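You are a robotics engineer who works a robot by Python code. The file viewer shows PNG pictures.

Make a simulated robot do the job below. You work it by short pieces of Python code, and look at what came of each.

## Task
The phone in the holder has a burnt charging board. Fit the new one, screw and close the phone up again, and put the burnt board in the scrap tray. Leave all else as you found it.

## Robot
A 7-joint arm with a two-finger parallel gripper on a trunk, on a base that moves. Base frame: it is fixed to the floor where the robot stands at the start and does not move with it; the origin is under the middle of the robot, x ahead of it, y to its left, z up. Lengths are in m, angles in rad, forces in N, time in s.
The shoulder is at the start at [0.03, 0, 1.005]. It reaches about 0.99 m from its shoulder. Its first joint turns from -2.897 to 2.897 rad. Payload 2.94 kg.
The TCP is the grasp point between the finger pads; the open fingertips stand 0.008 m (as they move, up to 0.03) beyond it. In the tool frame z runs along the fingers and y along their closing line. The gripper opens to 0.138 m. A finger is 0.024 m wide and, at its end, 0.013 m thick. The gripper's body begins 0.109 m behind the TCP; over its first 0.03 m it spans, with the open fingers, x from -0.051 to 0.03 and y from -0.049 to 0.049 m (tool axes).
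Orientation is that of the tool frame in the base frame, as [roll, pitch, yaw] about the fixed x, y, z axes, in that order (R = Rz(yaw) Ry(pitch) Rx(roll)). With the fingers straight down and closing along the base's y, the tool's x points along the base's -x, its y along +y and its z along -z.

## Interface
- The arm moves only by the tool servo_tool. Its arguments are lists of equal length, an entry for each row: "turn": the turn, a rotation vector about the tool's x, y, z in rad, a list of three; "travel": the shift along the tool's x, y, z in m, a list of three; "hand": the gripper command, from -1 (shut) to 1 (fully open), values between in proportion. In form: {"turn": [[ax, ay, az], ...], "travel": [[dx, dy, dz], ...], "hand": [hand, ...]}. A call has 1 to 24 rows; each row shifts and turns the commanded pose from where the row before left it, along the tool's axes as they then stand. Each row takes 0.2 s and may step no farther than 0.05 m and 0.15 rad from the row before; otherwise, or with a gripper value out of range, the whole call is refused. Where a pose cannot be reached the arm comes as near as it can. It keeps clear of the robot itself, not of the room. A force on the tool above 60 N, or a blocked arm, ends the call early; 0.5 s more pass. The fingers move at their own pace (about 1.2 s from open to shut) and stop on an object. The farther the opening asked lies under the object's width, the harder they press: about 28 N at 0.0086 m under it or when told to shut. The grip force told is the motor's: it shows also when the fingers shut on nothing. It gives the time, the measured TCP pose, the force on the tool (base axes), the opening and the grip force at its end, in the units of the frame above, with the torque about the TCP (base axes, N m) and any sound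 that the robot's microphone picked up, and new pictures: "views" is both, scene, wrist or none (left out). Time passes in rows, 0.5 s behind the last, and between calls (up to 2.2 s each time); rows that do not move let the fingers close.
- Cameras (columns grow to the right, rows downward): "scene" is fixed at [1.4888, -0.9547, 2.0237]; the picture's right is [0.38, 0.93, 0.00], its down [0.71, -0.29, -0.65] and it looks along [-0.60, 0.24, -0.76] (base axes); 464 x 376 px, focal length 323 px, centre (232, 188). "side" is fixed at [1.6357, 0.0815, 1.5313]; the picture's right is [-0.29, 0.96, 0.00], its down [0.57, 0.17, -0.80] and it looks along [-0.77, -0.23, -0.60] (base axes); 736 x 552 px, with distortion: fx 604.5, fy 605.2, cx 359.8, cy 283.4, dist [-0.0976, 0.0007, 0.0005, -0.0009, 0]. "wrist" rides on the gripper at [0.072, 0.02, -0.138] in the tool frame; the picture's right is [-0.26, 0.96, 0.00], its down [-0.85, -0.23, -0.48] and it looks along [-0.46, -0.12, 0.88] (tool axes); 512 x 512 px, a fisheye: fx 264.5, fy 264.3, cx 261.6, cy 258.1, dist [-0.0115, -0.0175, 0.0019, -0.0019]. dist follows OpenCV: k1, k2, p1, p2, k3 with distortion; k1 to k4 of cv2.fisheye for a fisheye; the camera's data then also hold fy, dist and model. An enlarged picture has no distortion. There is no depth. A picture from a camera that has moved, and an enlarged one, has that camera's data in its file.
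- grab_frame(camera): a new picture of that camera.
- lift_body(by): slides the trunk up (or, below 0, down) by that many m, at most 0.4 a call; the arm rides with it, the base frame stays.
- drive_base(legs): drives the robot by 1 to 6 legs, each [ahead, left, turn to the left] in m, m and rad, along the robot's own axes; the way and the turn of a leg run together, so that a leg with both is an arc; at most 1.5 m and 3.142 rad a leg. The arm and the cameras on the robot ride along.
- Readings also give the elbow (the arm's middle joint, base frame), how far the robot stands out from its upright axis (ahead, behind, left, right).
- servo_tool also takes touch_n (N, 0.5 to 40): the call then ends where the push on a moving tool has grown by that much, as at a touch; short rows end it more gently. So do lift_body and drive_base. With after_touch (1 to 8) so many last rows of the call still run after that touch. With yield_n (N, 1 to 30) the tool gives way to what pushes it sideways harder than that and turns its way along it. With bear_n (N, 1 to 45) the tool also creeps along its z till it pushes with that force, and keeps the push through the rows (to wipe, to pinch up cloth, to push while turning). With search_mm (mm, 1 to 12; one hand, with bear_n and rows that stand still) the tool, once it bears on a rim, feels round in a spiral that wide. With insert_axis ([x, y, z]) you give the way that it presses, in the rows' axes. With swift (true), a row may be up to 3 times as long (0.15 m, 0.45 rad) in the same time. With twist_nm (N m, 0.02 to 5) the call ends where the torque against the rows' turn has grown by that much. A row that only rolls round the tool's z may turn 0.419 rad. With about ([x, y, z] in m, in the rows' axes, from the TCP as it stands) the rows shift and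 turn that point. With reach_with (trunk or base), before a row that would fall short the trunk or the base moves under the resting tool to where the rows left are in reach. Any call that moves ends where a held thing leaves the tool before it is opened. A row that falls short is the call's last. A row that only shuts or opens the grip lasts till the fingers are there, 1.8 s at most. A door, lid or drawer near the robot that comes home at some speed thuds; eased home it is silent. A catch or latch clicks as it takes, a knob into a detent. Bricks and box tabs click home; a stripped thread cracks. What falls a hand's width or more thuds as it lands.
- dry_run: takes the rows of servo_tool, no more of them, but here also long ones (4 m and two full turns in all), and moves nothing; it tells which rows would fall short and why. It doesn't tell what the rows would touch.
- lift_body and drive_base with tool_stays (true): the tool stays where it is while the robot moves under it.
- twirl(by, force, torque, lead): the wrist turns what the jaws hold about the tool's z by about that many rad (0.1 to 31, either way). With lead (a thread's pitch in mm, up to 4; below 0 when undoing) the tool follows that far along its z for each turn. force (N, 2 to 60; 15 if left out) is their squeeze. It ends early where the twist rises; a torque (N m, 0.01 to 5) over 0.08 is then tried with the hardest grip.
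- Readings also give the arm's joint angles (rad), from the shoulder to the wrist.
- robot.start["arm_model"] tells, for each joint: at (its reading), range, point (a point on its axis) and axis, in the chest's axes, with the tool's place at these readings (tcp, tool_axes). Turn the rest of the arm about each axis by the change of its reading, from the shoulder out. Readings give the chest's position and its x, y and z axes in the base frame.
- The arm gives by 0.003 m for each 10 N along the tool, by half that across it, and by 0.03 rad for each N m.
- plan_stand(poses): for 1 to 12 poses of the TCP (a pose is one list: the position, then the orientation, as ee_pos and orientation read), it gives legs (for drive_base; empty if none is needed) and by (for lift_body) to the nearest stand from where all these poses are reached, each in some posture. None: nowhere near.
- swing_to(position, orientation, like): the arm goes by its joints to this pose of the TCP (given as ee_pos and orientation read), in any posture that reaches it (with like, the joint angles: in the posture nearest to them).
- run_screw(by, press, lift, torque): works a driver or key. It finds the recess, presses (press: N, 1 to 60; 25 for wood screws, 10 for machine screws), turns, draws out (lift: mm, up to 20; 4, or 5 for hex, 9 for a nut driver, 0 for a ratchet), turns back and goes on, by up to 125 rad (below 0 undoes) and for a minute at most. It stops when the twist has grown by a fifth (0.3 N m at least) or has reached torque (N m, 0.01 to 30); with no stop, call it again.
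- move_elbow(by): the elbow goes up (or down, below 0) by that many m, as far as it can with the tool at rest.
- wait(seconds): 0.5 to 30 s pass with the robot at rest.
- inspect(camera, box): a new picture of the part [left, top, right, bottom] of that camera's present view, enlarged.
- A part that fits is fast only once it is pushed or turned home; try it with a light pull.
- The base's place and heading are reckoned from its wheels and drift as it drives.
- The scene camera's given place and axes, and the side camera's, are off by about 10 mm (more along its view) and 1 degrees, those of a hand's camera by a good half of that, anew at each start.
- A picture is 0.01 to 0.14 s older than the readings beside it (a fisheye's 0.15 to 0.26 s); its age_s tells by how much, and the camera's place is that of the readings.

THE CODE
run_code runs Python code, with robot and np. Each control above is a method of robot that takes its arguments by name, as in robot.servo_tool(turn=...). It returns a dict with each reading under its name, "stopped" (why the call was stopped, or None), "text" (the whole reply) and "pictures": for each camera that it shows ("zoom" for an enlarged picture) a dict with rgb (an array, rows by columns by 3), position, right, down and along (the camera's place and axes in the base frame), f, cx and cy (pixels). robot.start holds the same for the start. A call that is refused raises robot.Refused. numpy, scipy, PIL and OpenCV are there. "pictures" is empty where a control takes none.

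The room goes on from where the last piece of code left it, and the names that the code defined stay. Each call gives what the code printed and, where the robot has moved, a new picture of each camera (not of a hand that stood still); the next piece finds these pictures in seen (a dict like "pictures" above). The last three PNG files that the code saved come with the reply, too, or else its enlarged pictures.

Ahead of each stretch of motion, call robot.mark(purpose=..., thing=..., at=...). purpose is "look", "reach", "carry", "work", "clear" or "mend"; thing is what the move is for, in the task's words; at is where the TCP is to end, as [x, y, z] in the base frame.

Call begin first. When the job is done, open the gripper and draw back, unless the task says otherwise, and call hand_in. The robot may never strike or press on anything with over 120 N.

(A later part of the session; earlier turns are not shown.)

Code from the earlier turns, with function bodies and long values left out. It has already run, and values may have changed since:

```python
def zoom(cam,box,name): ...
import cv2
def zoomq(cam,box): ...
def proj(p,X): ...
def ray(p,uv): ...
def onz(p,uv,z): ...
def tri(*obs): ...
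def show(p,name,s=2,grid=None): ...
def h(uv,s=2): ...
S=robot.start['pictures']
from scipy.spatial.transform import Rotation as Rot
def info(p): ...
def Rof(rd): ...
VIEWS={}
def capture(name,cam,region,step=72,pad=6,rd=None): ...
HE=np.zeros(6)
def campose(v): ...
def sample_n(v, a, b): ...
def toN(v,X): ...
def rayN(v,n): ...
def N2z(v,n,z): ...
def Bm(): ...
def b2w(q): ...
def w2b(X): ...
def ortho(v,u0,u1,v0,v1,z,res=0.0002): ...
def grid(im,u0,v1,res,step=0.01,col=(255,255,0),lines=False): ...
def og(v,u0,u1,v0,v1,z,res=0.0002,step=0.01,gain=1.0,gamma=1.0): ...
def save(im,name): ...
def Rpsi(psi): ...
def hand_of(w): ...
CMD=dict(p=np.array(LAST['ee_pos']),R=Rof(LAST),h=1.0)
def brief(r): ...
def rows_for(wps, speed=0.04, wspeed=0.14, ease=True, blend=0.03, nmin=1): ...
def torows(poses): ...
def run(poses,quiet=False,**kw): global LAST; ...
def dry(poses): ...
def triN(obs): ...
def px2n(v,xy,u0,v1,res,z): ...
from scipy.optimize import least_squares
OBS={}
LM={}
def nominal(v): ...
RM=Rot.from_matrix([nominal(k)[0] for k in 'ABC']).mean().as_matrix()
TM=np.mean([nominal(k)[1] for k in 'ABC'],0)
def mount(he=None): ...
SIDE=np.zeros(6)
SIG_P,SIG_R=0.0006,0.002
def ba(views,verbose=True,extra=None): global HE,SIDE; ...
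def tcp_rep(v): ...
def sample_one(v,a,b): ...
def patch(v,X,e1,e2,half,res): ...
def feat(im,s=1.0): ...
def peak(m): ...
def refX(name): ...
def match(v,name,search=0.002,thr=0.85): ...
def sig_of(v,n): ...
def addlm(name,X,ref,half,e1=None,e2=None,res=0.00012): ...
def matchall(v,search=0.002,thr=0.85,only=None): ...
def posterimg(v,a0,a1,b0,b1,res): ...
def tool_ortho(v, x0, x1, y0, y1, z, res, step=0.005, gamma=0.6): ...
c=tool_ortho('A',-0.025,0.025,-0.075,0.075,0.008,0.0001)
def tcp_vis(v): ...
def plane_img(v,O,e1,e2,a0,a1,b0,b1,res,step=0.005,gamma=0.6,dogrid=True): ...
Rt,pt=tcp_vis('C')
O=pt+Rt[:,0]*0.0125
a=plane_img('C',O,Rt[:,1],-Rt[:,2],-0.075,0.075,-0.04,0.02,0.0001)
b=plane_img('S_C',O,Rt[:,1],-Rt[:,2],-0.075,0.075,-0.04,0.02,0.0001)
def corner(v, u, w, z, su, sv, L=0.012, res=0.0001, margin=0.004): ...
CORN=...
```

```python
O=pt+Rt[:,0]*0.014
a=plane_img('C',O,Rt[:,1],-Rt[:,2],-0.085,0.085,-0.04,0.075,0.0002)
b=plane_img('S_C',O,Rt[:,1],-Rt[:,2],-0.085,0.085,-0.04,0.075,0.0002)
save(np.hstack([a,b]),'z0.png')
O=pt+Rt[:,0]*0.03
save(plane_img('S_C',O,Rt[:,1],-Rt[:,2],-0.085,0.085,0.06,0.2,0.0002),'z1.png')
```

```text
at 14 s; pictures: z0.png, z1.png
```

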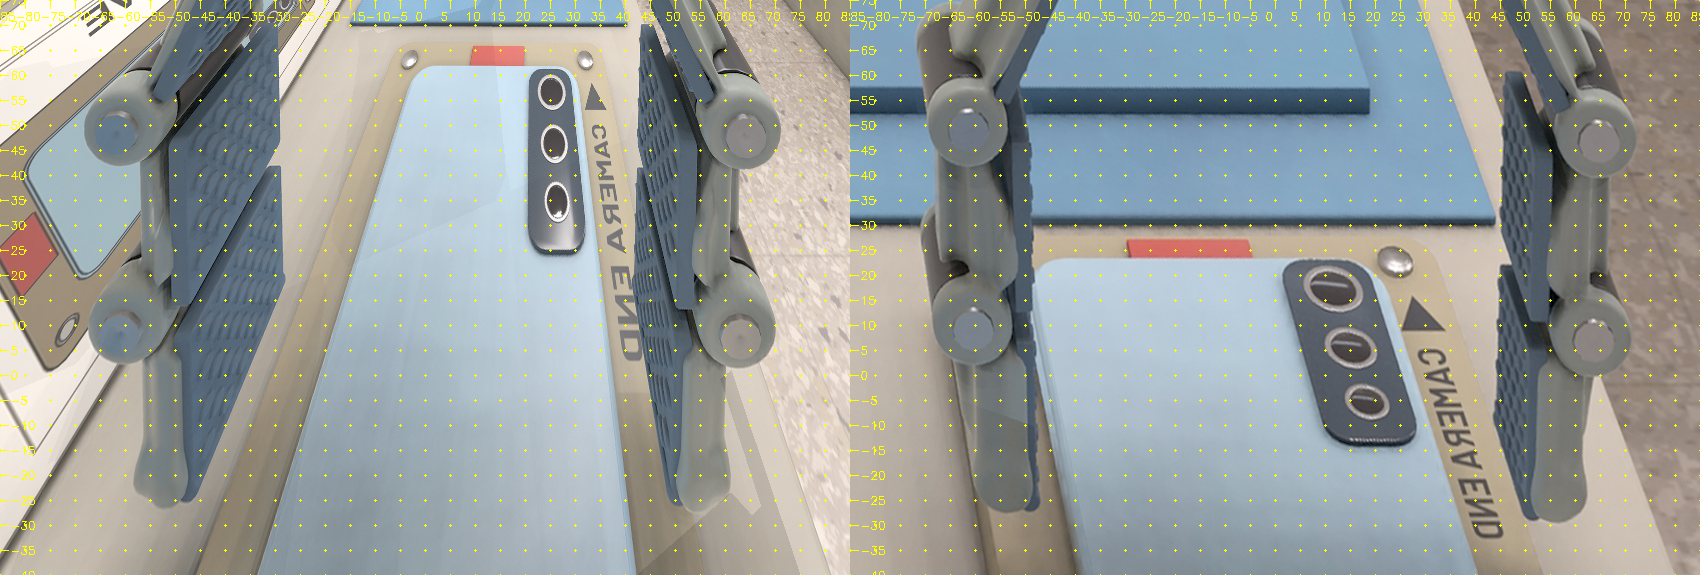

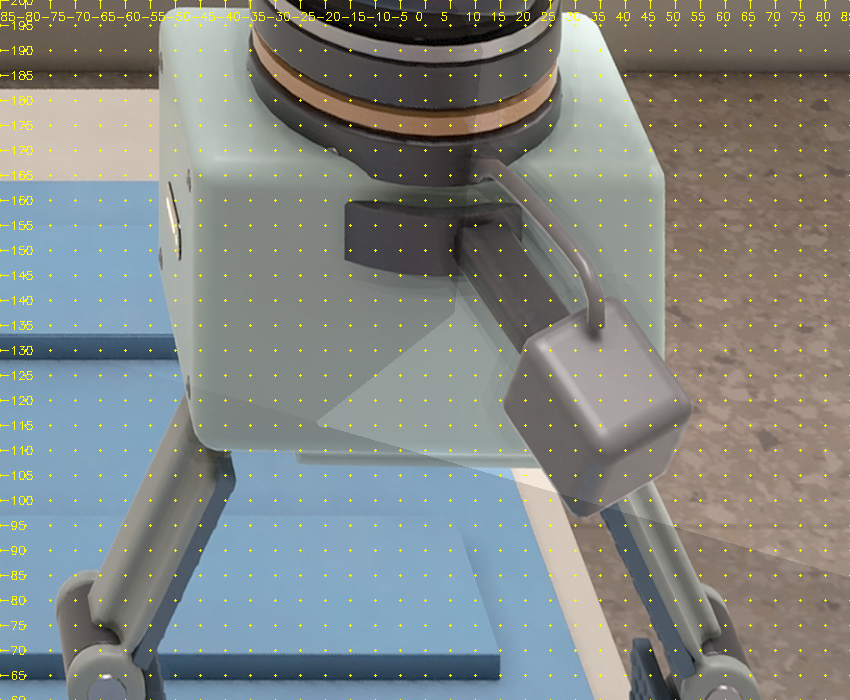

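```python
v=capture('C2','wrist',[130,60,400,370],step=66)
v2=capture('S_C2','side',[405,200,520,390],step=70)
print([t['age_s'] for t in VIEWS['C']['tiles']][:12],[t['age_s'] for t in v['tiles']][:3])
print(v['pc'],VIEWS['C']['pc'],Rot.from_matrix(v['Rc'].T@VIEWS['C']['Rc']).as_rotvec())
print([tuple(t['position']) for t in VIEWS['C']['tiles']][:4])
v['Rt'],v['pt']=campose('C');v2['Rt'],v2['pt']=campose('S_C')
for n in ['tri','CA','ME','tabR1','tabR2','po0','po1','po3']:
    o,sc=match('C2',n)
    if o is not None and ('C',n) in OBS: print(n,(o-OBS[('C',n)][0])*1000,sc)
O=pt+Rt[:,0]*0.014
a=plane_img('S_C',O,Rt[:,1],-Rt[:,2],-0.085,0.085,-0.04,0.075,0.0002)
b=plane_img('S_C2',O,Rt[:,1],-Rt[:,2],-0.085,0.085,-0.04,0.075,0.0002)
save(np.hstack([a,b]),'z0.png')
```

```text
[0.217, 0.217, 0.217, 0.217, 0.217, 0.217, 0.217, 0.217, 0.217, 0.217, 0.217, 0.217] [0.217, 0.217, 0.217]
[ 0.9012 -0.0117  1.0424] [ 0.9012 -0.0117  1.0424] [0. 0. 0.]
[(np.float64(0.9012), np.float64(-0.0117), np.float64(1.0424)), (np.float64(0.9012), np.float64(-0.0117), np.float64(1.0424)), (np.float64(0.9012), np.float64(-0.0117), np.float64(1.0424)), (np.float64(0.9012), np.float64(-0.0117), np.float64(1.0424))]
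tri [0.3458 0.2599] 0.9959568977355957
CA [0.3351 0.1917] 0.9886552095413208
ME [0.2154 0.1356] 0.9933233857154846
tabR1 [0.4981 0.1505] 0.9834198951721191
tabR2 [ 0.0501 -0.0505] 0.9780920743942261
po3 [-0.0989  0.0354] 0.9437376856803894
at 14 s; pictures: z0.png
```

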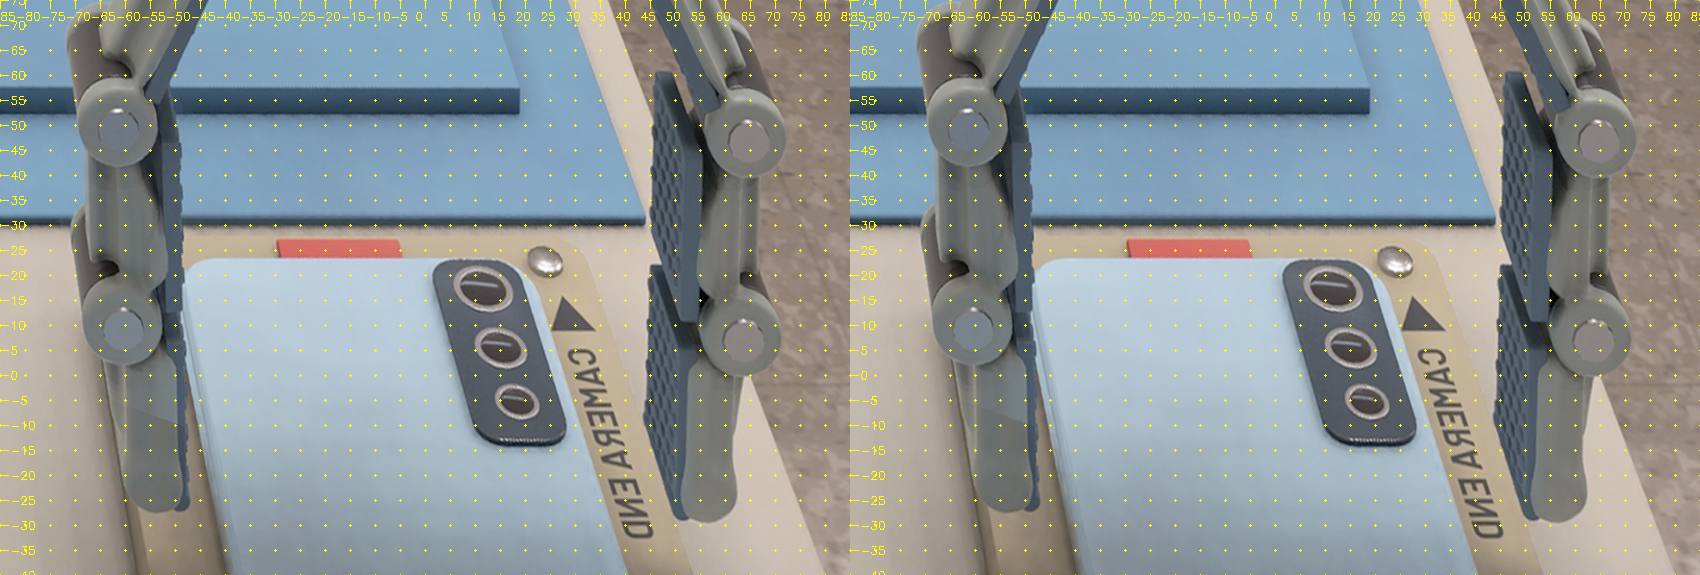

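```python
for k in('C2','S_C2'): del VIEWS[k]
LAST=r=robot.wait(seconds=0.6);brief(r)
v=capture('D','wrist',[60,30,420,385],step=66)
v2=capture('S_D','side',[405,200,520,390],step=70)
print(v['tiles'][0]['age_s'],v2['tiles'][0]['age_s'])
v2['Rt'],v2['pt']=campose('S_C')
print(matchall('D',0.003))
res=ba(['A','B','C','D','S0'])
Rt,pt=tcp_vis('D');print(w2b(pt)*1000,Rot.from_matrix(Rt).as_euler('xyz'))
Rc_,pc_=tcp_vis('C');print(w2b(pc_)*1000,Rot.from_matrix(Rc_).as_euler('xyz'))
O=pt+Rt[:,0]*0.014
a=plane_img('D',O,Rt[:,1],-Rt[:,2],-0.085,0.085,-0.04,0.075,0.0002)
b=plane_img('S_D',O,Rt[:,1],-Rt[:,2],-0.085,0.085,-0.04,0.075,0.0002)
save(np.hstack([a,b]),'z0.png')
```

```text
t 14.2 pos [0.832, 0.0178, 0.9057] b [ 21.4   5.7 905.7] ori [-3.139, 0.005, -0.137] F [-0.4, -1.2, -0.1] T [0.0, 0.02, -0.03] w 0.0965 ff 0.1 stop None
    mean force : [-0.09, 0.1, 0.55]
0.217 0.041
10
HE [-2.2544 -0.0868  8.5266 -0.228  -3.5656 -2.0917] sd [1.7119 2.6297 4.0608 0.7926 2.8865 5.1888] 
mount t [  76.6745   20.5371 -137.456 ] SIDE [17.1173  9.6578 -2.5533 -0.2066 -7.6015 -5.991 ]
A 34 rms/sig 0.25 max 0.7 [ 1.51 -0.05 -0.47  0.27  0.05 -0.47]
B 51 rms/sig 0.29 max 1.2 [-0.97 -2.15  3.84 -0.43 -0.22 -0.05]
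C 28 rms/sig 0.21 max 0.6 [ -0.82   1.13 -12.33   0.76   0.49   0.93]
D 10 rms/sig 0.24 max 0.5 [-0.51 -0.43  8.68 -0.6  -0.3  -0.41]
S0 44 rms/sig 0.33 max 1.1 [0.]
[ 20.7756   5.5758 905.2208] [-3.1389  0.0038 -0.129 ]
[ 21.8174   6.3716 906.3723] [-3.1394  0.0044 -0.1468]
at 14 s; pictures: scene, wrist, side, z0.png
```

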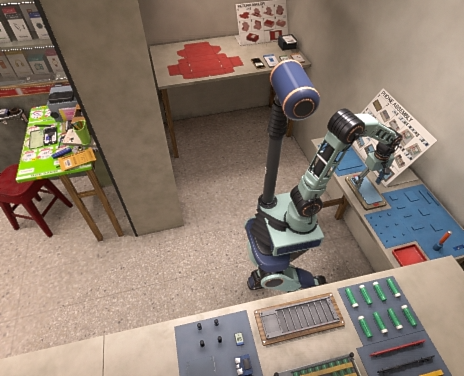

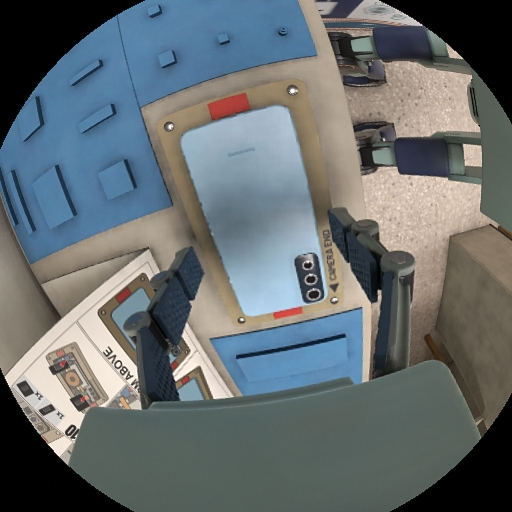

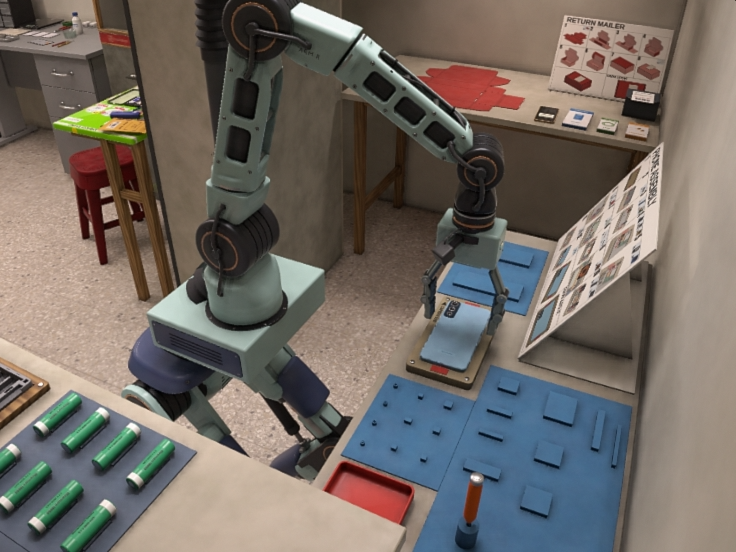

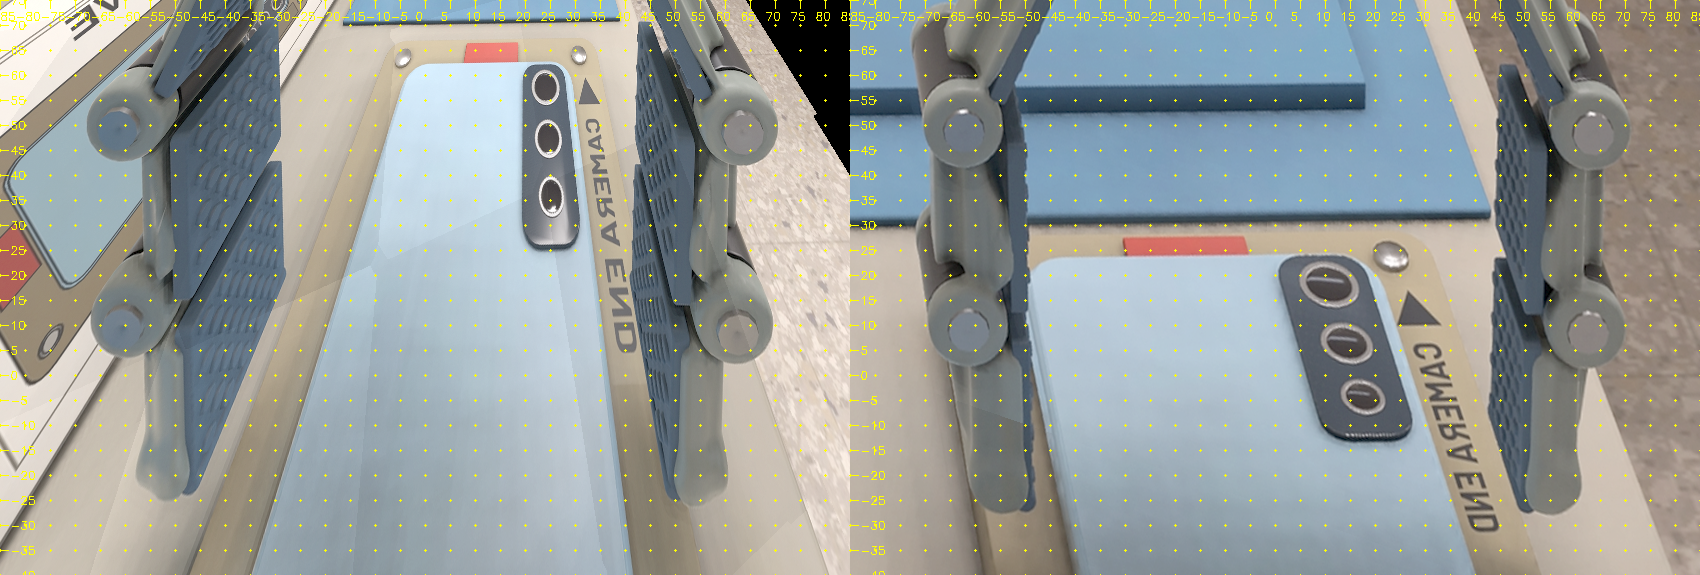

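```python
VIEWS['A']['loose']=2;VIEWS['B']['loose']=5;VIEWS['C']['loose']=8
O=pt+Rt[:,0]*0.0142
ims=[]
for vn in ['D','S_D']:
    row=[]
    for (y,z) in [(-0.0612,0.009),(0.0625,0.009),(-0.0622,0.0495),(0.0635,0.0495)]:
        row.append(plane_img(vn,O,Rt[:,1],-Rt[:,2],y-0.009,y+0.009,z-0.009,z+0.009,0.00005,0.002,dogrid=False))
    ims.append(np.hstack([x[:360,:360] for x in row]))
save(np.vstack(ims),'z0.png')
```

```text
at 14 s; pictures: z0.png
```

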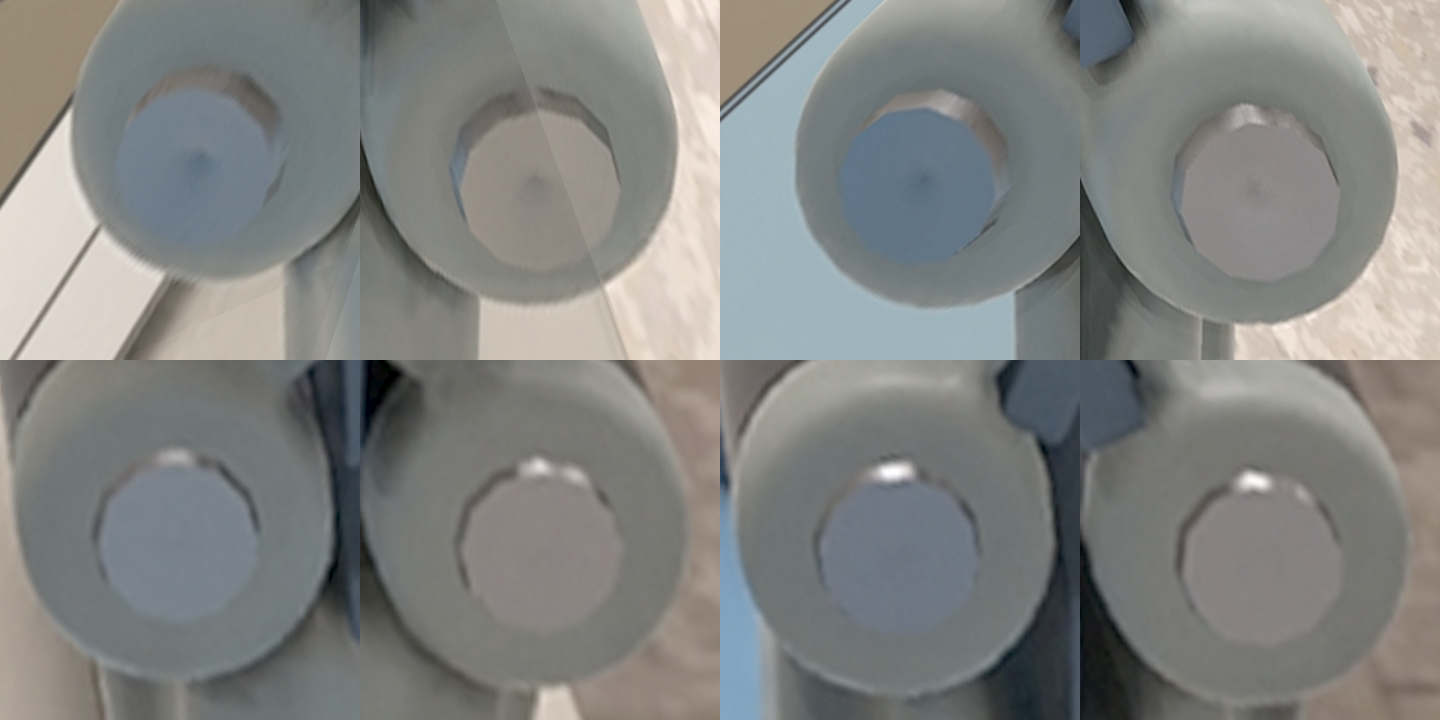

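```python
cells=[(-0.0612,0.009),(0.0625,0.009),(-0.0622,0.0495),(0.0635,0.0495)]
pw=[(194,165),(181,190),(198,186),(181,202)];psd=[(179,182),(183,192),(178,196),(182,205)]
PINS=[]
for (y,z),a,b in zip(cells,pw,psd):
    f_=lambda q:O+Rt[:,1]*(y-0.009+q[0]*5e-5)-Rt[:,2]*(z+0.009-q[1]*5e-5)
    X,e=triN([('D',toN('D',f_(a))),('S_D',toN('S_D',f_(b)))])
    Rc_,pc_=campose('D');PINS.append((X-pc_)@Rc_);print((X-pt)@Rt*1000,e*1000)
PINS=np.array(PINS)
def fingerprior(x):
    Rm,tm=mount(x[:6]);Q=PINS@Rm.T+tm
    return np.r_[(Q[0,[0,2]]-Q[1,[0,2]])/0.0003,(Q[2,[0,2]]-Q[3,[0,2]])/0.0003,(Q[0,1]+Q[1,1])/0.0003,(Q[2,1]+Q[3,1])/0.0003]
import inspect as _ins
def ba(views,verbose=True,extra=fingerprior):
    global HE,SIDE
    wv=[k for k in views if VIEWS[k]['cam']=='wrist']
    cnt={}
    for (k,n) in OBS:
        if k in views: cnt[n]=cnt.get(n,0)+1
    names=[n for n in LM if cnt.get(n,0)>=2];ix={n:i for i,n in enumerate(names)}
    per={k:[(ix[n],o) for (kk,n),o in OBS.items() if kk==k and n in ix] for k in views}
    per={k:(np.array([i for i,o in l],int),np.array([o[0] for i,o in l]),np.array([o[1] for i,o in l])) for k,l in per.items() if l}
    x0=np.r_[HE,SIDE,np.concatenate([VIEWS[k].get('d',np.zeros(6)) for k in wv]),np.concatenate([LM[n]['X'] for n in names])]
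    o=12+6*len(wv);rep={k:tcp_rep(VIEWS[k]) for k in wv}
    sg=np.array([np.r_[[SIG_R]*3,[SIG_P]*3]*VIEWS[k].get('loose',1) for k in wv])
    def cams(x):
        Rm,tm=mount(x[:6]);out={}
        for i,k in enumerate(wv):
            R,p=rep[k];d=x[12+6*i:18+6*i];R=cv2.Rodrigues(d[:3])[0]@R;p=p+d[3:]
            out[k]=(R@Rm,p+R@tm)
        for k in views:
            if VIEWS[k]['cam']=='side': out[k]=(VIEWS[k]['Rc']@cv2.Rodrigues(x[6:9])[0],VIEWS[k]['pc']+x[9:12])
        return out
    def f(x,split=False):
        c=cams(x);X=x[o:].reshape(-1,3);rs={}
        for k,(i,n,s) in per.items():
            Y=(X[i]-c[k][1])@c[k][0];e=(Y[:,:2]/Y[:,2:]-n)/s[:,None]
            if not split: e=e/np.sqrt(np.sqrt(1+(e**2).sum(1,keepdims=True)/4))
            rs[k]=e
        if split: return rs
        pri=[x[:3]/0.01,x[3:6]/0.006,x[6:9]/0.03,x[9:12]/0.03,(x[12:o].reshape(-1,6)/sg).ravel()]
        if extra: pri.append(extra(x))
        return np.concatenate([e.ravel() for e in rs.values()]+pri)
    sol=least_squares(f,x0,x_scale=1e-3,method='lm',max_nfev=15*len(x0))
    x=sol.x;HE=x[:6].copy();SIDE=x[6:12].copy();c=cams(x)
    for i,k in enumerate(wv): VIEWS[k]['d']=x[12+6*i:18+6*i].copy()
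    for k in c: VIEWS[k]['Rt'],VIEWS[k]['pt']=c[k]
    for k,v in VIEWS.items():
        if v['cam']=='side': v['Rt'],v['pt']=v['Rc']@Rot.from_rotvec(SIDE[:3]).as_matrix(),v['pc']+SIDE[3:]
    for n in names: LM[n]['X']=x[o+3*ix[n]:o+3*ix[n]+3].copy()
    rs=f(x,True)
    if verbose:
        cov=np.linalg.pinv(sol.jac.T@sol.jac)
        print('HE',HE*1000,'sd',np.sqrt(np.diag(cov))[:6]*1000,'\nmount t',mount()[1]*1000,'SIDE',SIDE*1000)
        for k in rs: print(k,len(rs[k]),'rms/sig %.2f'%np.sqrt((rs[k]**2).mean()),'max %.1f'%np.abs(rs[k]).max(),np.round(VIEWS[k].get('d',np.zeros(1))*1000,2))
    return {(k,names[i]):np.linalg.norm(e) for k in rs for i,e in zip(per[k][0],rs[k])}
print(matchall('D',0.002))
for n,(u,w,su,sv) in CORN.items():
    ob=[(k,corner(k,u/1000,w/1000,0.836,su,sv)) for k in ['A','B','C','D','S0']];ob=[o for o in ob if o[1] is not None]
    if len(ob)>=2:
        LM[n]=dict(X=triN(ob)[0],corner=(su,sv))
        for k,o in ob: OBS[(k,n)]=(o,sig_of(k,o)*2)
def levelprior(x): return fingerprior(x)
res=ba(['A','B','C','D','S0'])
Rm,tm=mount();print((PINS@Rm.T+tm)*1000)
for n in LM:
    if n[:2] not in('po','m_') or n.startswith('post'): print(n,np.round(w2b(LM[n]['X'])*1000,2),[k for k in VIEWS if (k,n) in OBS])
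Rt,pt=tcp_vis('D');print(w2b(pt)*1000,Rot.from_matrix(Rt).as_euler('xyz'))
save(tool_ortho('D',-0.025,0.025,-0.075,0.075,0.028,0.0001),'z0.png')
```

```text
[ 13.6559 -61.2168  -8.5321] [0.0597 0.0597]
[14.1096 62.6437 -8.3198] [0.0334 0.0334]
[ 13.5043 -62.2165 -48.1982] [0.0122 0.0122]
[ 14.0102  63.6683 -48.1185] [0.0161 0.0161]
21
HE [-1.3985 -0.8818 11.8452 -1.0414 -4.0249 -2.4518] sd [2.5548 1.5686 1.6167 0.3161 2.9499 5.1969] 
mount t [  77.4434   19.9034 -137.553 ] SIDE [ 16.7366  16.9631   4.2934   0.211  -14.1647  -5.8287]
A 40 rms/sig 0.28 max 1.0 [ 1.11 -0.8  -6.74 -0.03 -0.32 -0.32]
B 58 rms/sig 0.30 max 1.2 [-0.72 -3.61 -2.77 -0.02  0.86  0.27]
C 32 rms/sig 0.18 max 0.4 [ -0.64   0.85 -19.03   1.29   0.82   1.4 ]
D 25 rms/sig 0.19 max 0.5 [-0.44 -0.    2.45 -0.01  0.04  0.05]
S0 50 rms/sig 0.32 max 1.1 [0.]
[[ 14.7712 -61.9176  -8.5029]
 [ 14.8171  61.9439  -8.4252]
 [ 14.5992 -62.9609 -48.1678]
 [ 14.6905  62.9249 -48.2249]]
tri [-51.5  -41.85 850.64] ['A', 'S0', 'B', 'C', 'D']
CA [-36.51 -42.05 850.61] ['A', 'S0', 'B', 'C', 'D']
ME [-24.43 -42.25 850.68] ['A', 'S0', 'B', 'C', 'D']
RA [-14.41 -42.41 850.69] ['A', 'S0', 'B', 'C', 'D']
ND [  2.65 -42.69 850.78] ['A', 'S0', 'B']
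tabR1 [125.25  15.59 852.39] ['B', 'C', 'D']
tabR2 [124.85 -10.26 852.03] ['B', 'C', 'D']
senno [ 84.95   5.4  859.99] ['A', 'S0', 'B']
post1 [170.86 -51.87 846.55] ['B', 'C', 'D']
post2 [212.69 -52.51 846.56] ['S0', 'B']
post3 [254.52 -53.17 846.7 ] ['A', 'S0', 'B']
post4 [296.2  -53.81 846.73] ['A', 'S0', 'B']
c1 [146.02 -72.25 837.55] ['A', 'S0', 'B', 'C', 'D']
c2 [324.52 -75.15 837.99] ['A', 'S0', 'B']
c3 [ 58.9   73.82 837.43] ['A', 'S0', 'B', 'C', 'D']
c4 [ 62.58 301.74 837.39] ['S0', 'B']
c5 [436.13  67.44 838.61] ['A', 'B']
c7 [-98.37 -71.08 837.07] ['A', 'S0', 'B', 'C', 'D']
c8 [-95.49 101.49 837.21] ['A', 'S0', 'B', 'C', 'D']
[ 21.3154   5.9943 905.6814] [-3.1388  0.0043 -0.1352]
at 14 s; pictures: z0.png
```

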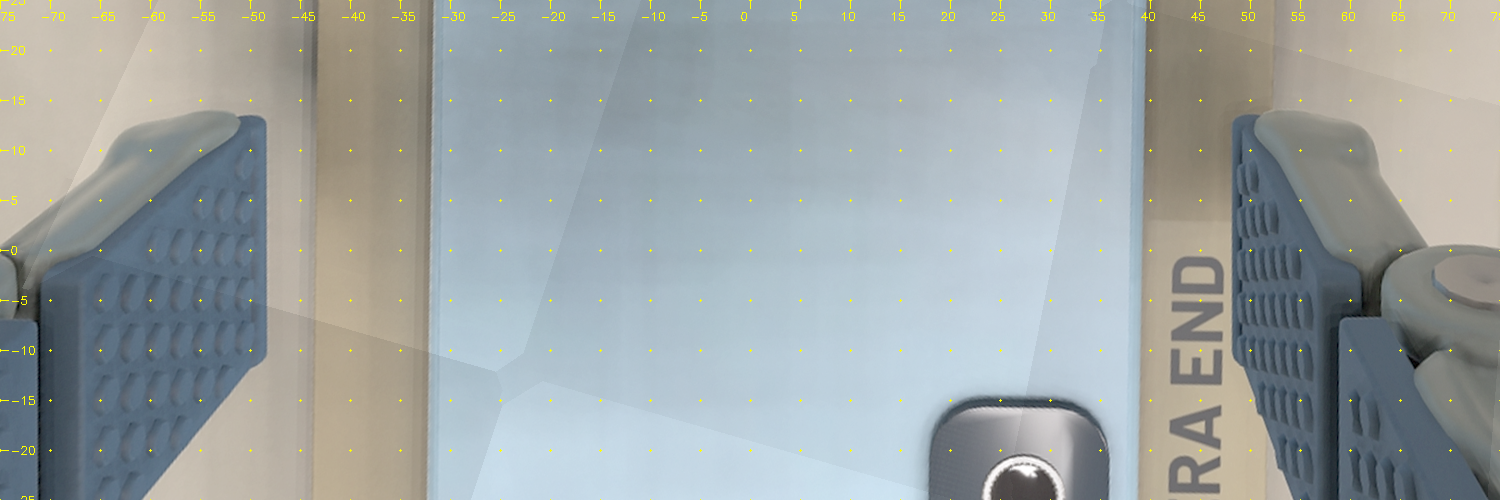

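```python
views=['A','B','C','D','S0']
cnt={}
for (k,n) in OBS:
    if k in views: cnt[n]=cnt.get(n,0)+1
names=[n for n in LM if cnt.get(n,0)>=2];ci=[i for i,n in enumerate(names) if 'corner' in LM[n]]
def extra2(x):
    Rm,tm=mount(x[:6]);Q=PINS@Rm.T+tm
    Z=x[12+24:].reshape(-1,3)[ci,2]
    return np.r_[fingerprior(x),(Q[:2,0].mean()-0.01362)/0.0002,(Z-Z.mean())/0.00015,(Q[:2,2].mean()+0.00846)/0.0002]
res=ba(views,extra=extra2)
d=LM['post4']['X']-LM['tri']['X'];e=LM['c2']['X']-LM['c1']['X'];f=LM['post4']['X']-LM['post1']['X'];g=LM['c5']['X']-LM['c3']['X'];t_=LM['ND']['X']-LM['tri']['X']
print([round(float(np.arctan2(q[1],q[0])),4) for q in (e,f,g,t_)])
TH=float(np.mean([np.arctan2(q[1],q[0]) for q in (e,f,g)]))
PU,PV,MU,MV=[TH,TH+np.pi/2,TH+np.pi,TH-np.pi/2]
ZH=np.mean([LM[n]['X'][2] for n in('tri','CA','ME','RA')]);ZM=np.mean([LM[names[i]]['X'][2] for i in ci]);print(TH,ZH,ZM,LM['senno']['X'][2])
for n,l in LM.items():
    if 'ref' in l and abs(l['e2'][2])<1e-6: l['e1'],l['e2']=Bm()[:,0],Bm()[:,1]
save(og('D',-0.085,0.135,-0.06,0.07,ZH,0.00015,0.01),'z0.png')
save(og('D',-0.085,0.135,-0.06,0.07,LM['senno']['X'][2],0.00015,0.01),'z1.png')
```

```text
HE [-2.6836 -0.173  11.6187 -0.8448 -3.2524 -1.9333] sd [1.8595 1.3988 1.5336 0.2139 0.3304 0.1982] 
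mount t [  76.498    19.8499 -137.4656] SIDE [ 18.5296  16.4541   2.969    1.7144 -12.8244  -6.4113]
A 40 rms/sig 0.28 max 1.0 [-0.1   1.03 -6.15 -0.59 -1.06 -0.55]
B 58 rms/sig 0.30 max 1.2 [-1.59 -2.39 -2.1  -0.33  0.13  0.38]
C 32 rms/sig 0.18 max 0.4 [ -0.44   1.32 -18.42   1.45   1.01   1.45]
D 25 rms/sig 0.19 max 0.5 [-0.2   0.43  3.04  0.14  0.25  0.1 ]
S0 50 rms/sig 0.33 max 1.1 [0.]
[-0.1501, -0.1493, -0.15, -0.1493]
-0.1497962276845771 0.8504905681097913 0.8370630011346863 0.8596046781464471
at 14 s; pictures: z0.png, z1.png
```

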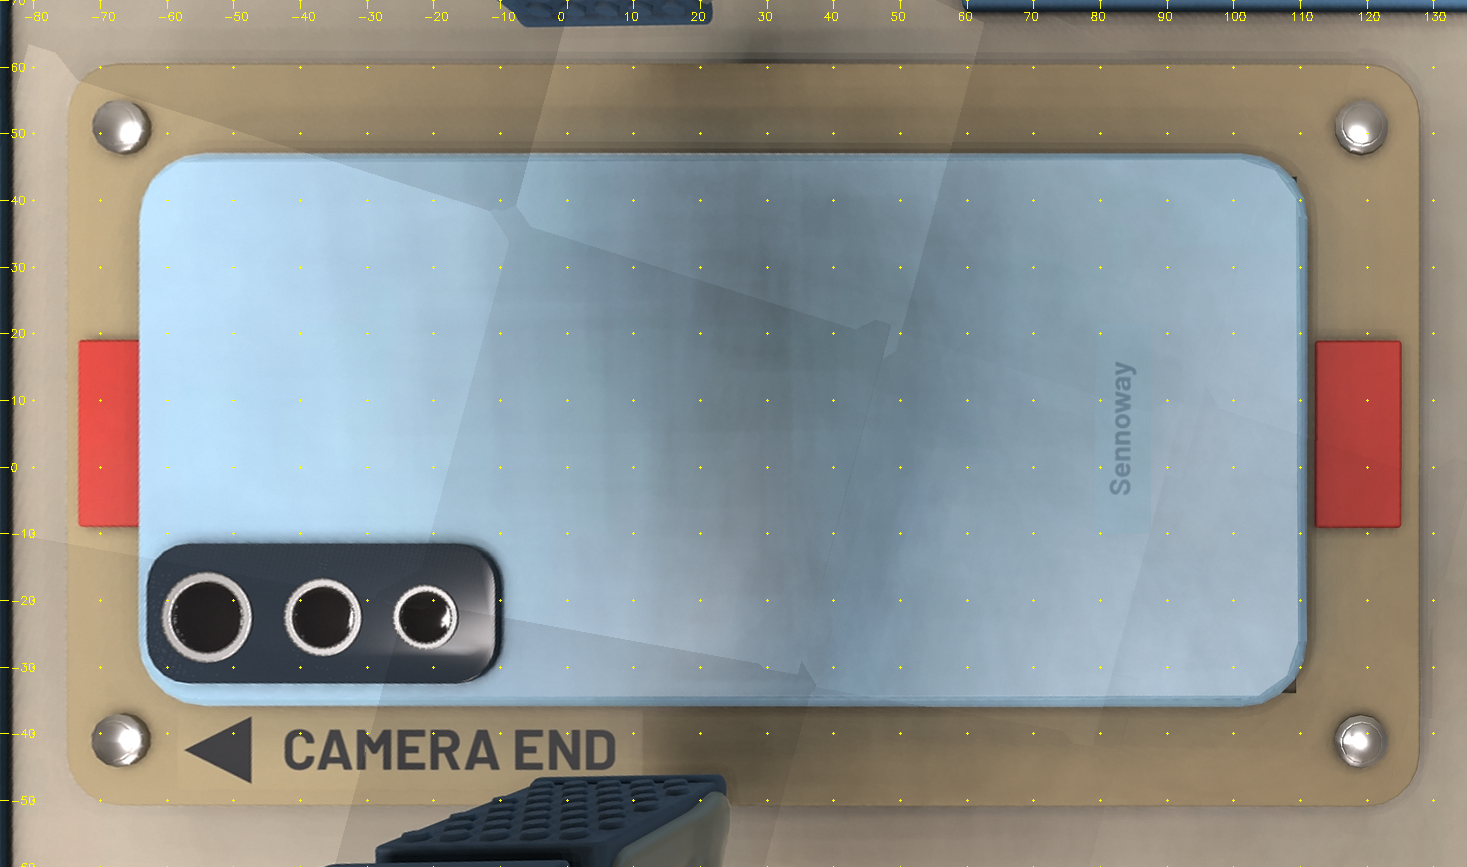

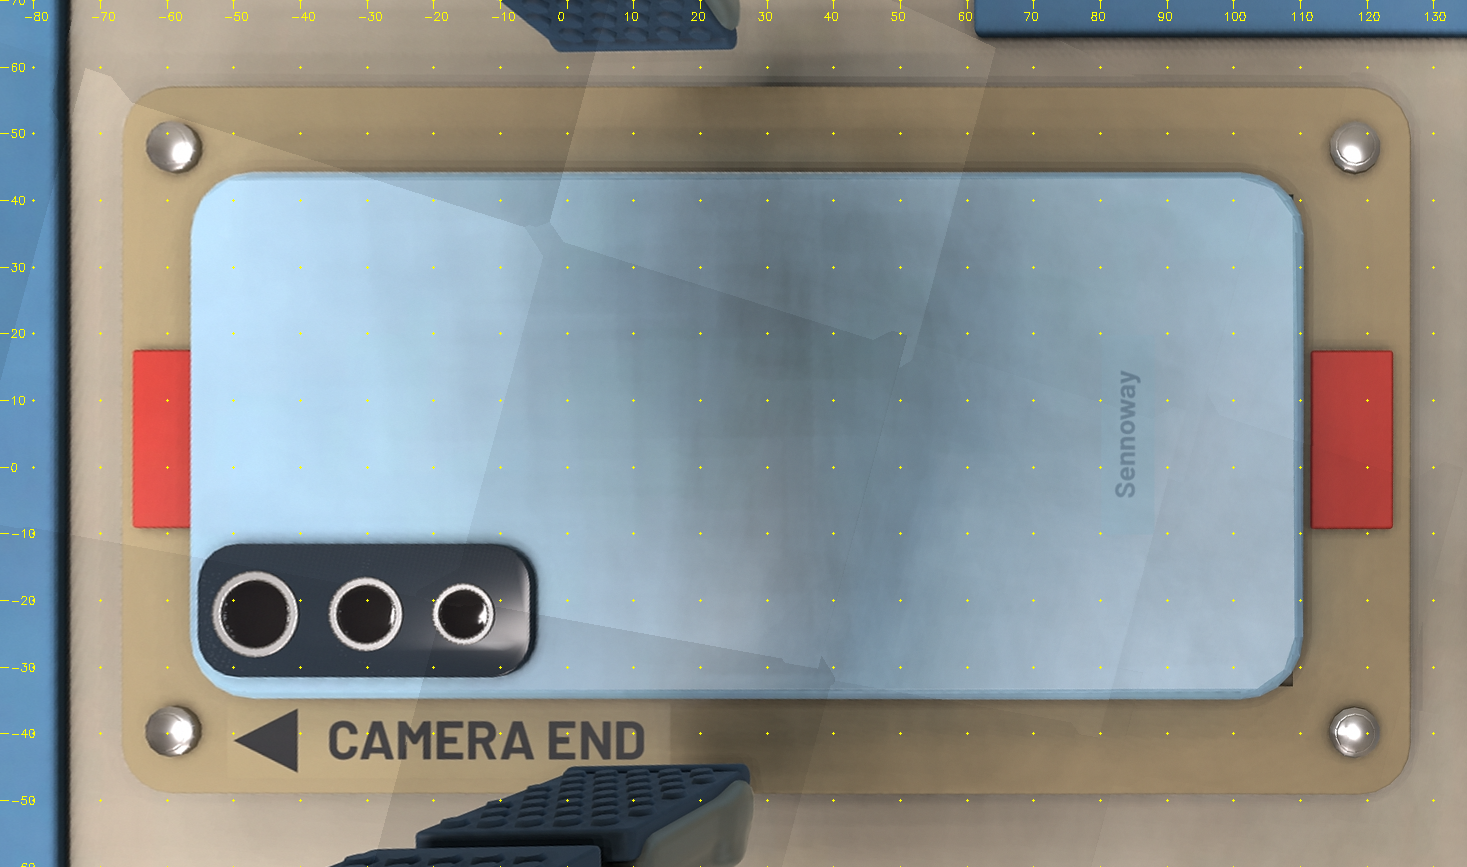

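```python
ORG=b2w([0.0264,0.00485,0]).copy();print(ORG)
def P(u,v,z): return b2w(np.array([u,v,z])/1000.)
def mm(X): return np.round(w2b(X)*1000,2)
def O_(v,u0,u1,v0,v1,z,res=0.15,step=10,gamma=1.0,gain=1.0): return og(v,u0/1e3,u1/1e3,v0/1e3,v1/1e3,z/1e3,res/1e3,step/1e3,gain,gamma)
# more holder landmarks from the settled view
addlm('tabL1',P(-99.3-0.0,13.0,851.3),'D',0.0025);addlm('tabL2',P(-99.3,-13.0,851.3),'D',0.0025)
save(np.hstack([O_(k,-370,-110,-90,110,843,0.45,20) for k in ['D','B','S0']]),'z0.png')
save(np.hstack([O_(k,30,300,60,310,843,0.4,20) for k in ['B','S0']]),'z1.png')
```

```text
[0.8368 0.0159 0.    ]
at 14 s; pictures: z0.png, z1.png
```

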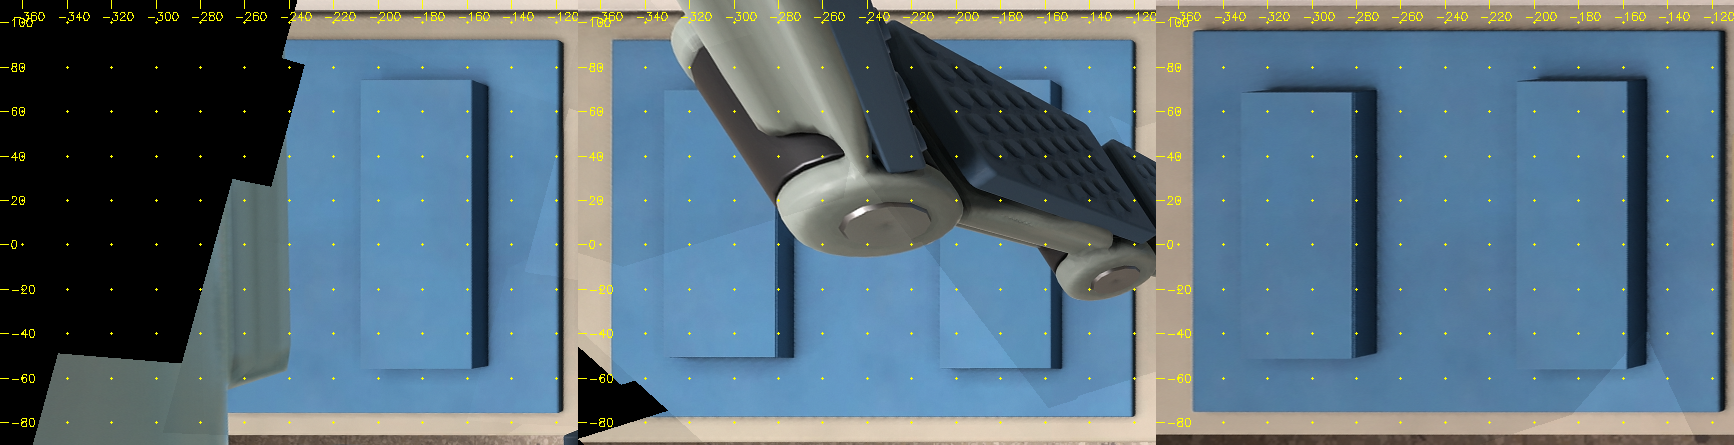

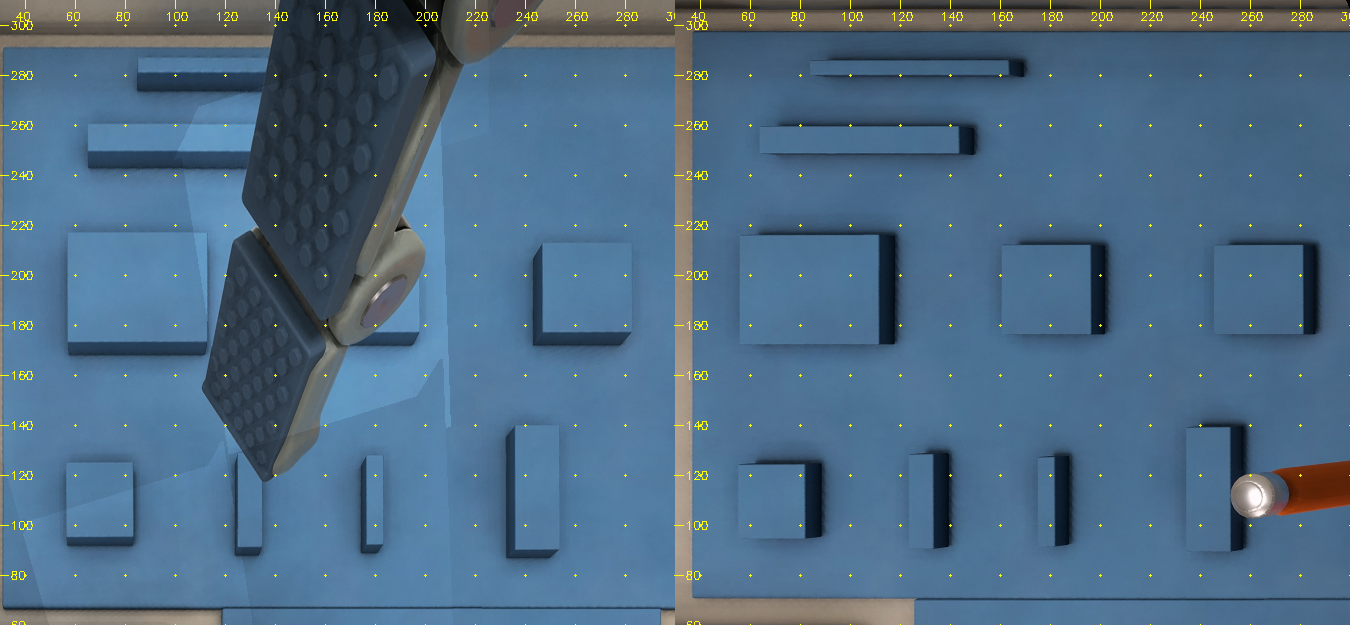

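```python
def fullpx(cam,X,v):
    # pixel of world point X in the un-enlarged picture of view v
    n=toN(v,X);base=dict(S[cam]);base.update(position=np.zeros(3),right=np.array([1.,0,0]),down=np.array([0,1.,0]),along=np.array([0,0,1.]))
    return proj(base,np.c_[np.atleast_2d(n),np.ones(len(np.atleast_2d(n)))])
def newview(name,cam='wrist'):
    VIEWS.pop(name,None)
    v=capture(name,cam,[225,215,290,280] if cam=='wrist' else [420,300,490,370],step=100)
    if cam=='side': v['Rt'],v['pt']=campose('S0')
    else:
        R,p=tcp_rep(v);Rm,tm=mount();v['Rt'],v['pt']=R@Rm,p+R@tm
    return v
def covered(v,X,half):
    R,p=campose(v);Y=(X-p)@R;n=Y[:2]/Y[2];m=half/Y[2]*np.sqrt(1+n@n)*1.42
    fmin=(1100 if np.hypot(*n)<0.9 else 700) if v['cam']=='wrist' else 3400
    for t in v['tiles']:
        H,Wd=t['rgb'].shape[:2];x=t['cx']+t['f']*n[0];y=t['cy']+t['f']*n[1]
        if t['f']>=fmin and min(x,Wd-x,y,H-y)>m*t['f']: return True
    return False
def visible(v,X):
    R,p=campose(v);Y=(X-p)@R
    if Y[2]<0.02 or np.hypot(Y[0],Y[1])/Y[2]>1.45: return False
    x,y=fullpx('wrist',X,v)[0]
    return 10<x<502 and 10<y<(400-(x-90)*0.11 if 70<x<470 else 480)
def tile_at(name,X,half=0.006,size=None):
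    v=VIEWS[name];cam=v['cam']
    if size is None and covered(v,X,half): return
    x,y=fullpx(cam,X,v)[0];s=size or (36 if cam=='wrist' else 44)
    Wd,Ht=(512,512) if cam=='wrist' else (736,552)
    if cam=='wrist' and size is None and np.hypot(x-261,y-258)>170: s=22
    b=[int(max(0,x-s)),int(max(0,y-s)),int(min(Wd,x+s)),int(min(Ht,y+s))]
    try: v['tiles'].append(zoomq(cam,b))
    except robot.Refused as e: pass
def area(name,u0,u1,v0,v1,z,step=15):
    for u in np.linspace(u0,u1,max(2,int((u1-u0)/step)+1)):
        for w in np.linspace(v0,v1,max(2,int((v1-v0)/step)+1)):
            X=P(u,w,z)
            if VIEWS[name]['cam']=='side' or visible(VIEWS[name],X): tile_at(name,X,0.002)
def pnp(name,verbose=False):
    v=VIEWS[name];ob=[(n,o) for (k,n),o in OBS.items() if k==name and not LM[n].get('off') and not n.startswith('m_')]
    R0,p0=tcp_rep(v);Rm,tm=mount()
    X=np.array([LM[n]['X'] for n,o in ob]).reshape(-1,3);N=np.array([o[0] for n,o in ob]).reshape(-1,2);sg=np.array([o[1] for n,o in ob])
    def cam(d):
        R=cv2.Rodrigues(d[:3])[0]@R0;return R@Rm,p0+d[3:]+R@tm
    def f(d,raw=False):
        R,p=cam(d);Y=(X-p)@R;e=(Y[:,:2]/Y[:,2:]-N)/sg[:,None]
        if raw: return np.linalg.norm(e,axis=1)
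        e=e/np.sqrt(np.sqrt(1+(e**2).sum(1,keepdims=True)/2))
        return np.r_[e.ravel(),d[:3]/0.004,d[3:]/0.0012]
    for it in range(6):
        s=least_squares(f,np.zeros(6),x_scale=1e-3);e=f(s.x,True)
        if len(e)>4 and e.max()>3.5:
            i=int(e.argmax());OBS.pop((name,ob[i][0]));ob.pop(i);X=np.delete(X,i,0);N=np.delete(N,i,0);sg=np.delete(sg,i)
        else: break
    e=f(s.x,True)
    v['Rt'],v['pt']=cam(s.x);v['d']=s.x;v['sd']=np.sqrt(np.diag(np.linalg.inv(s.jac.T@s.jac)))
    if verbose: print(' pnp',name,len(e),'rms %.2f'%np.sqrt((e**2).mean() if len(e) else 0),'d',np.round(s.x*1000,2),'sd',np.round(v['sd']*1000,2))
def cornerall(name):
    for n,l in LM.items():
        if 'corner' in l and not l.get('off') and visible(VIEWS[name],l['X']):
            q=w2b(l['X']);o=corner(name,q[0],q[1],q[2],*l['corner'])
            if o is not None: OBS[(name,n)]=(o,sig_of(name,o)*2)
def pose_str(R,p):
    psi=np.arctan2(R[1,0],R[0,0]);z=R[:,2]@Bm()
    return 'tcp %s psi %.4f lean(u,v) %s mrad'%(mm(p),(psi-TH+np.pi)%(2*np.pi)-np.pi,np.round(z[:2]*1000,1))
def look(name,setcmd=True,maxlm=26):
    for k in [k for k in OBS if k[0]==name]: del OBS[k]
    v=newview(name);R,p=campose(v)
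    c=sorted([(np.linalg.norm(l['X']-p),n) for n,l in LM.items() if ('ref' in l or 'corner' in l) and not l.get('off') and visible(v,l['X'])])
    for d,n in c[:maxlm]: tile_at(name,LM[n]['X'],LM[n].get('half',0.009)+0.003)
    matchall(name,0.003,0.85,only=lambda n:visible(v,LM[n]['X']));cornerall(name);pnp(name)
    matchall(name,0.001,0.88,only=lambda n:visible(v,LM[n]['X']));cornerall(name);pnp(name,True)
    R,p=tcp_vis(name);v['cmd']=dict(CMD)
    print(' ',pose_str(R,p),'| vis-cmd',np.round((p-CMD['p'])@Bm()*1000,2),np.round(Rot.from_matrix(R@CMD['R'].T).as_rotvec()@Bm()*1000,1))
    if setcmd: CMD.update(p=p,R=R)
    return v
def hold(ps,n=3): return ps+[ps[-1]]*n
def mark(purpose,thing,at): robot.mark(purpose=purpose,thing=thing,at=[round(float(x),4) for x in at])
R_,p_=tcp_vis('D');CMD.update(p=p_,R=R_);print(pose_str(R_,p_))
tgt=P(-1,0,884.3)
mark('reach','back cover of the phone',tgt)
r=run(hold(rows_for([(tgt,Rpsi(PU),hand_of(0.088))],speed=0.012),2))
look('E')
newview('S_E','side');area('S_E',-30,30,-60,60,860)
def fingerview(wn,sn,w,name='z0.png',half=0.06):
    Rt,pt=tcp_vis(wn);O=pt+Rt[:,0]*0.0124
    for y in(-w/2,w/2):
        for z in(0.03,0.0): tile_at(wn,O+Rt[:,1]*y+Rt[:,2]*z,0.008);tile_at(sn,O+Rt[:,1]*y+Rt[:,2]*z,0.008)
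    res=half*2/1400
    save(np.vstack([plane_img(k,O,Rt[:,1],-Rt[:,2],-half,half,-0.045,0.003,res) for k in(wn,sn)]),name)
fingerview('E','S_E',0.088)
```

```text
tcp [ -5.06   1.69 905.73] psi 0.0152 lean(u,v) [-4.8  2.9] mrad
t 15.8 pos [0.8376, 0.0165, 0.8831] b [  0.7   0.8 883.1] ori [-3.142, -0.004, -0.157] F [0.5, -0.7, 0.0] T [-0.01, 0.02, 0.0] w 0.089 ff 0.0 stop None
    mean force : [-0.24, 0.11, -0.21]
    joints allow a turn about the tool's z of : [4.363, -1.745]
   meas-cmd mm [ 1.67  0.75 -1.2 ] mrad [-0.4 -4.  -7.2]
 pnp E 22 rms 0.66 d [ 0.04  0.68  3.27 -1.19  0.2  -0.18] sd [0.42 0.54 0.25 0.04 0.03 0.05]
  tcp [ -1.18   0.96 883.12] psi -0.0028 lean(u,v) [4.2 0.4] mrad | vis-cmd [-0.18  0.96 -1.18] [ 0.4 -4.2 -2.8]
at 16 s; pictures: scene, wrist, side, z0.png
```

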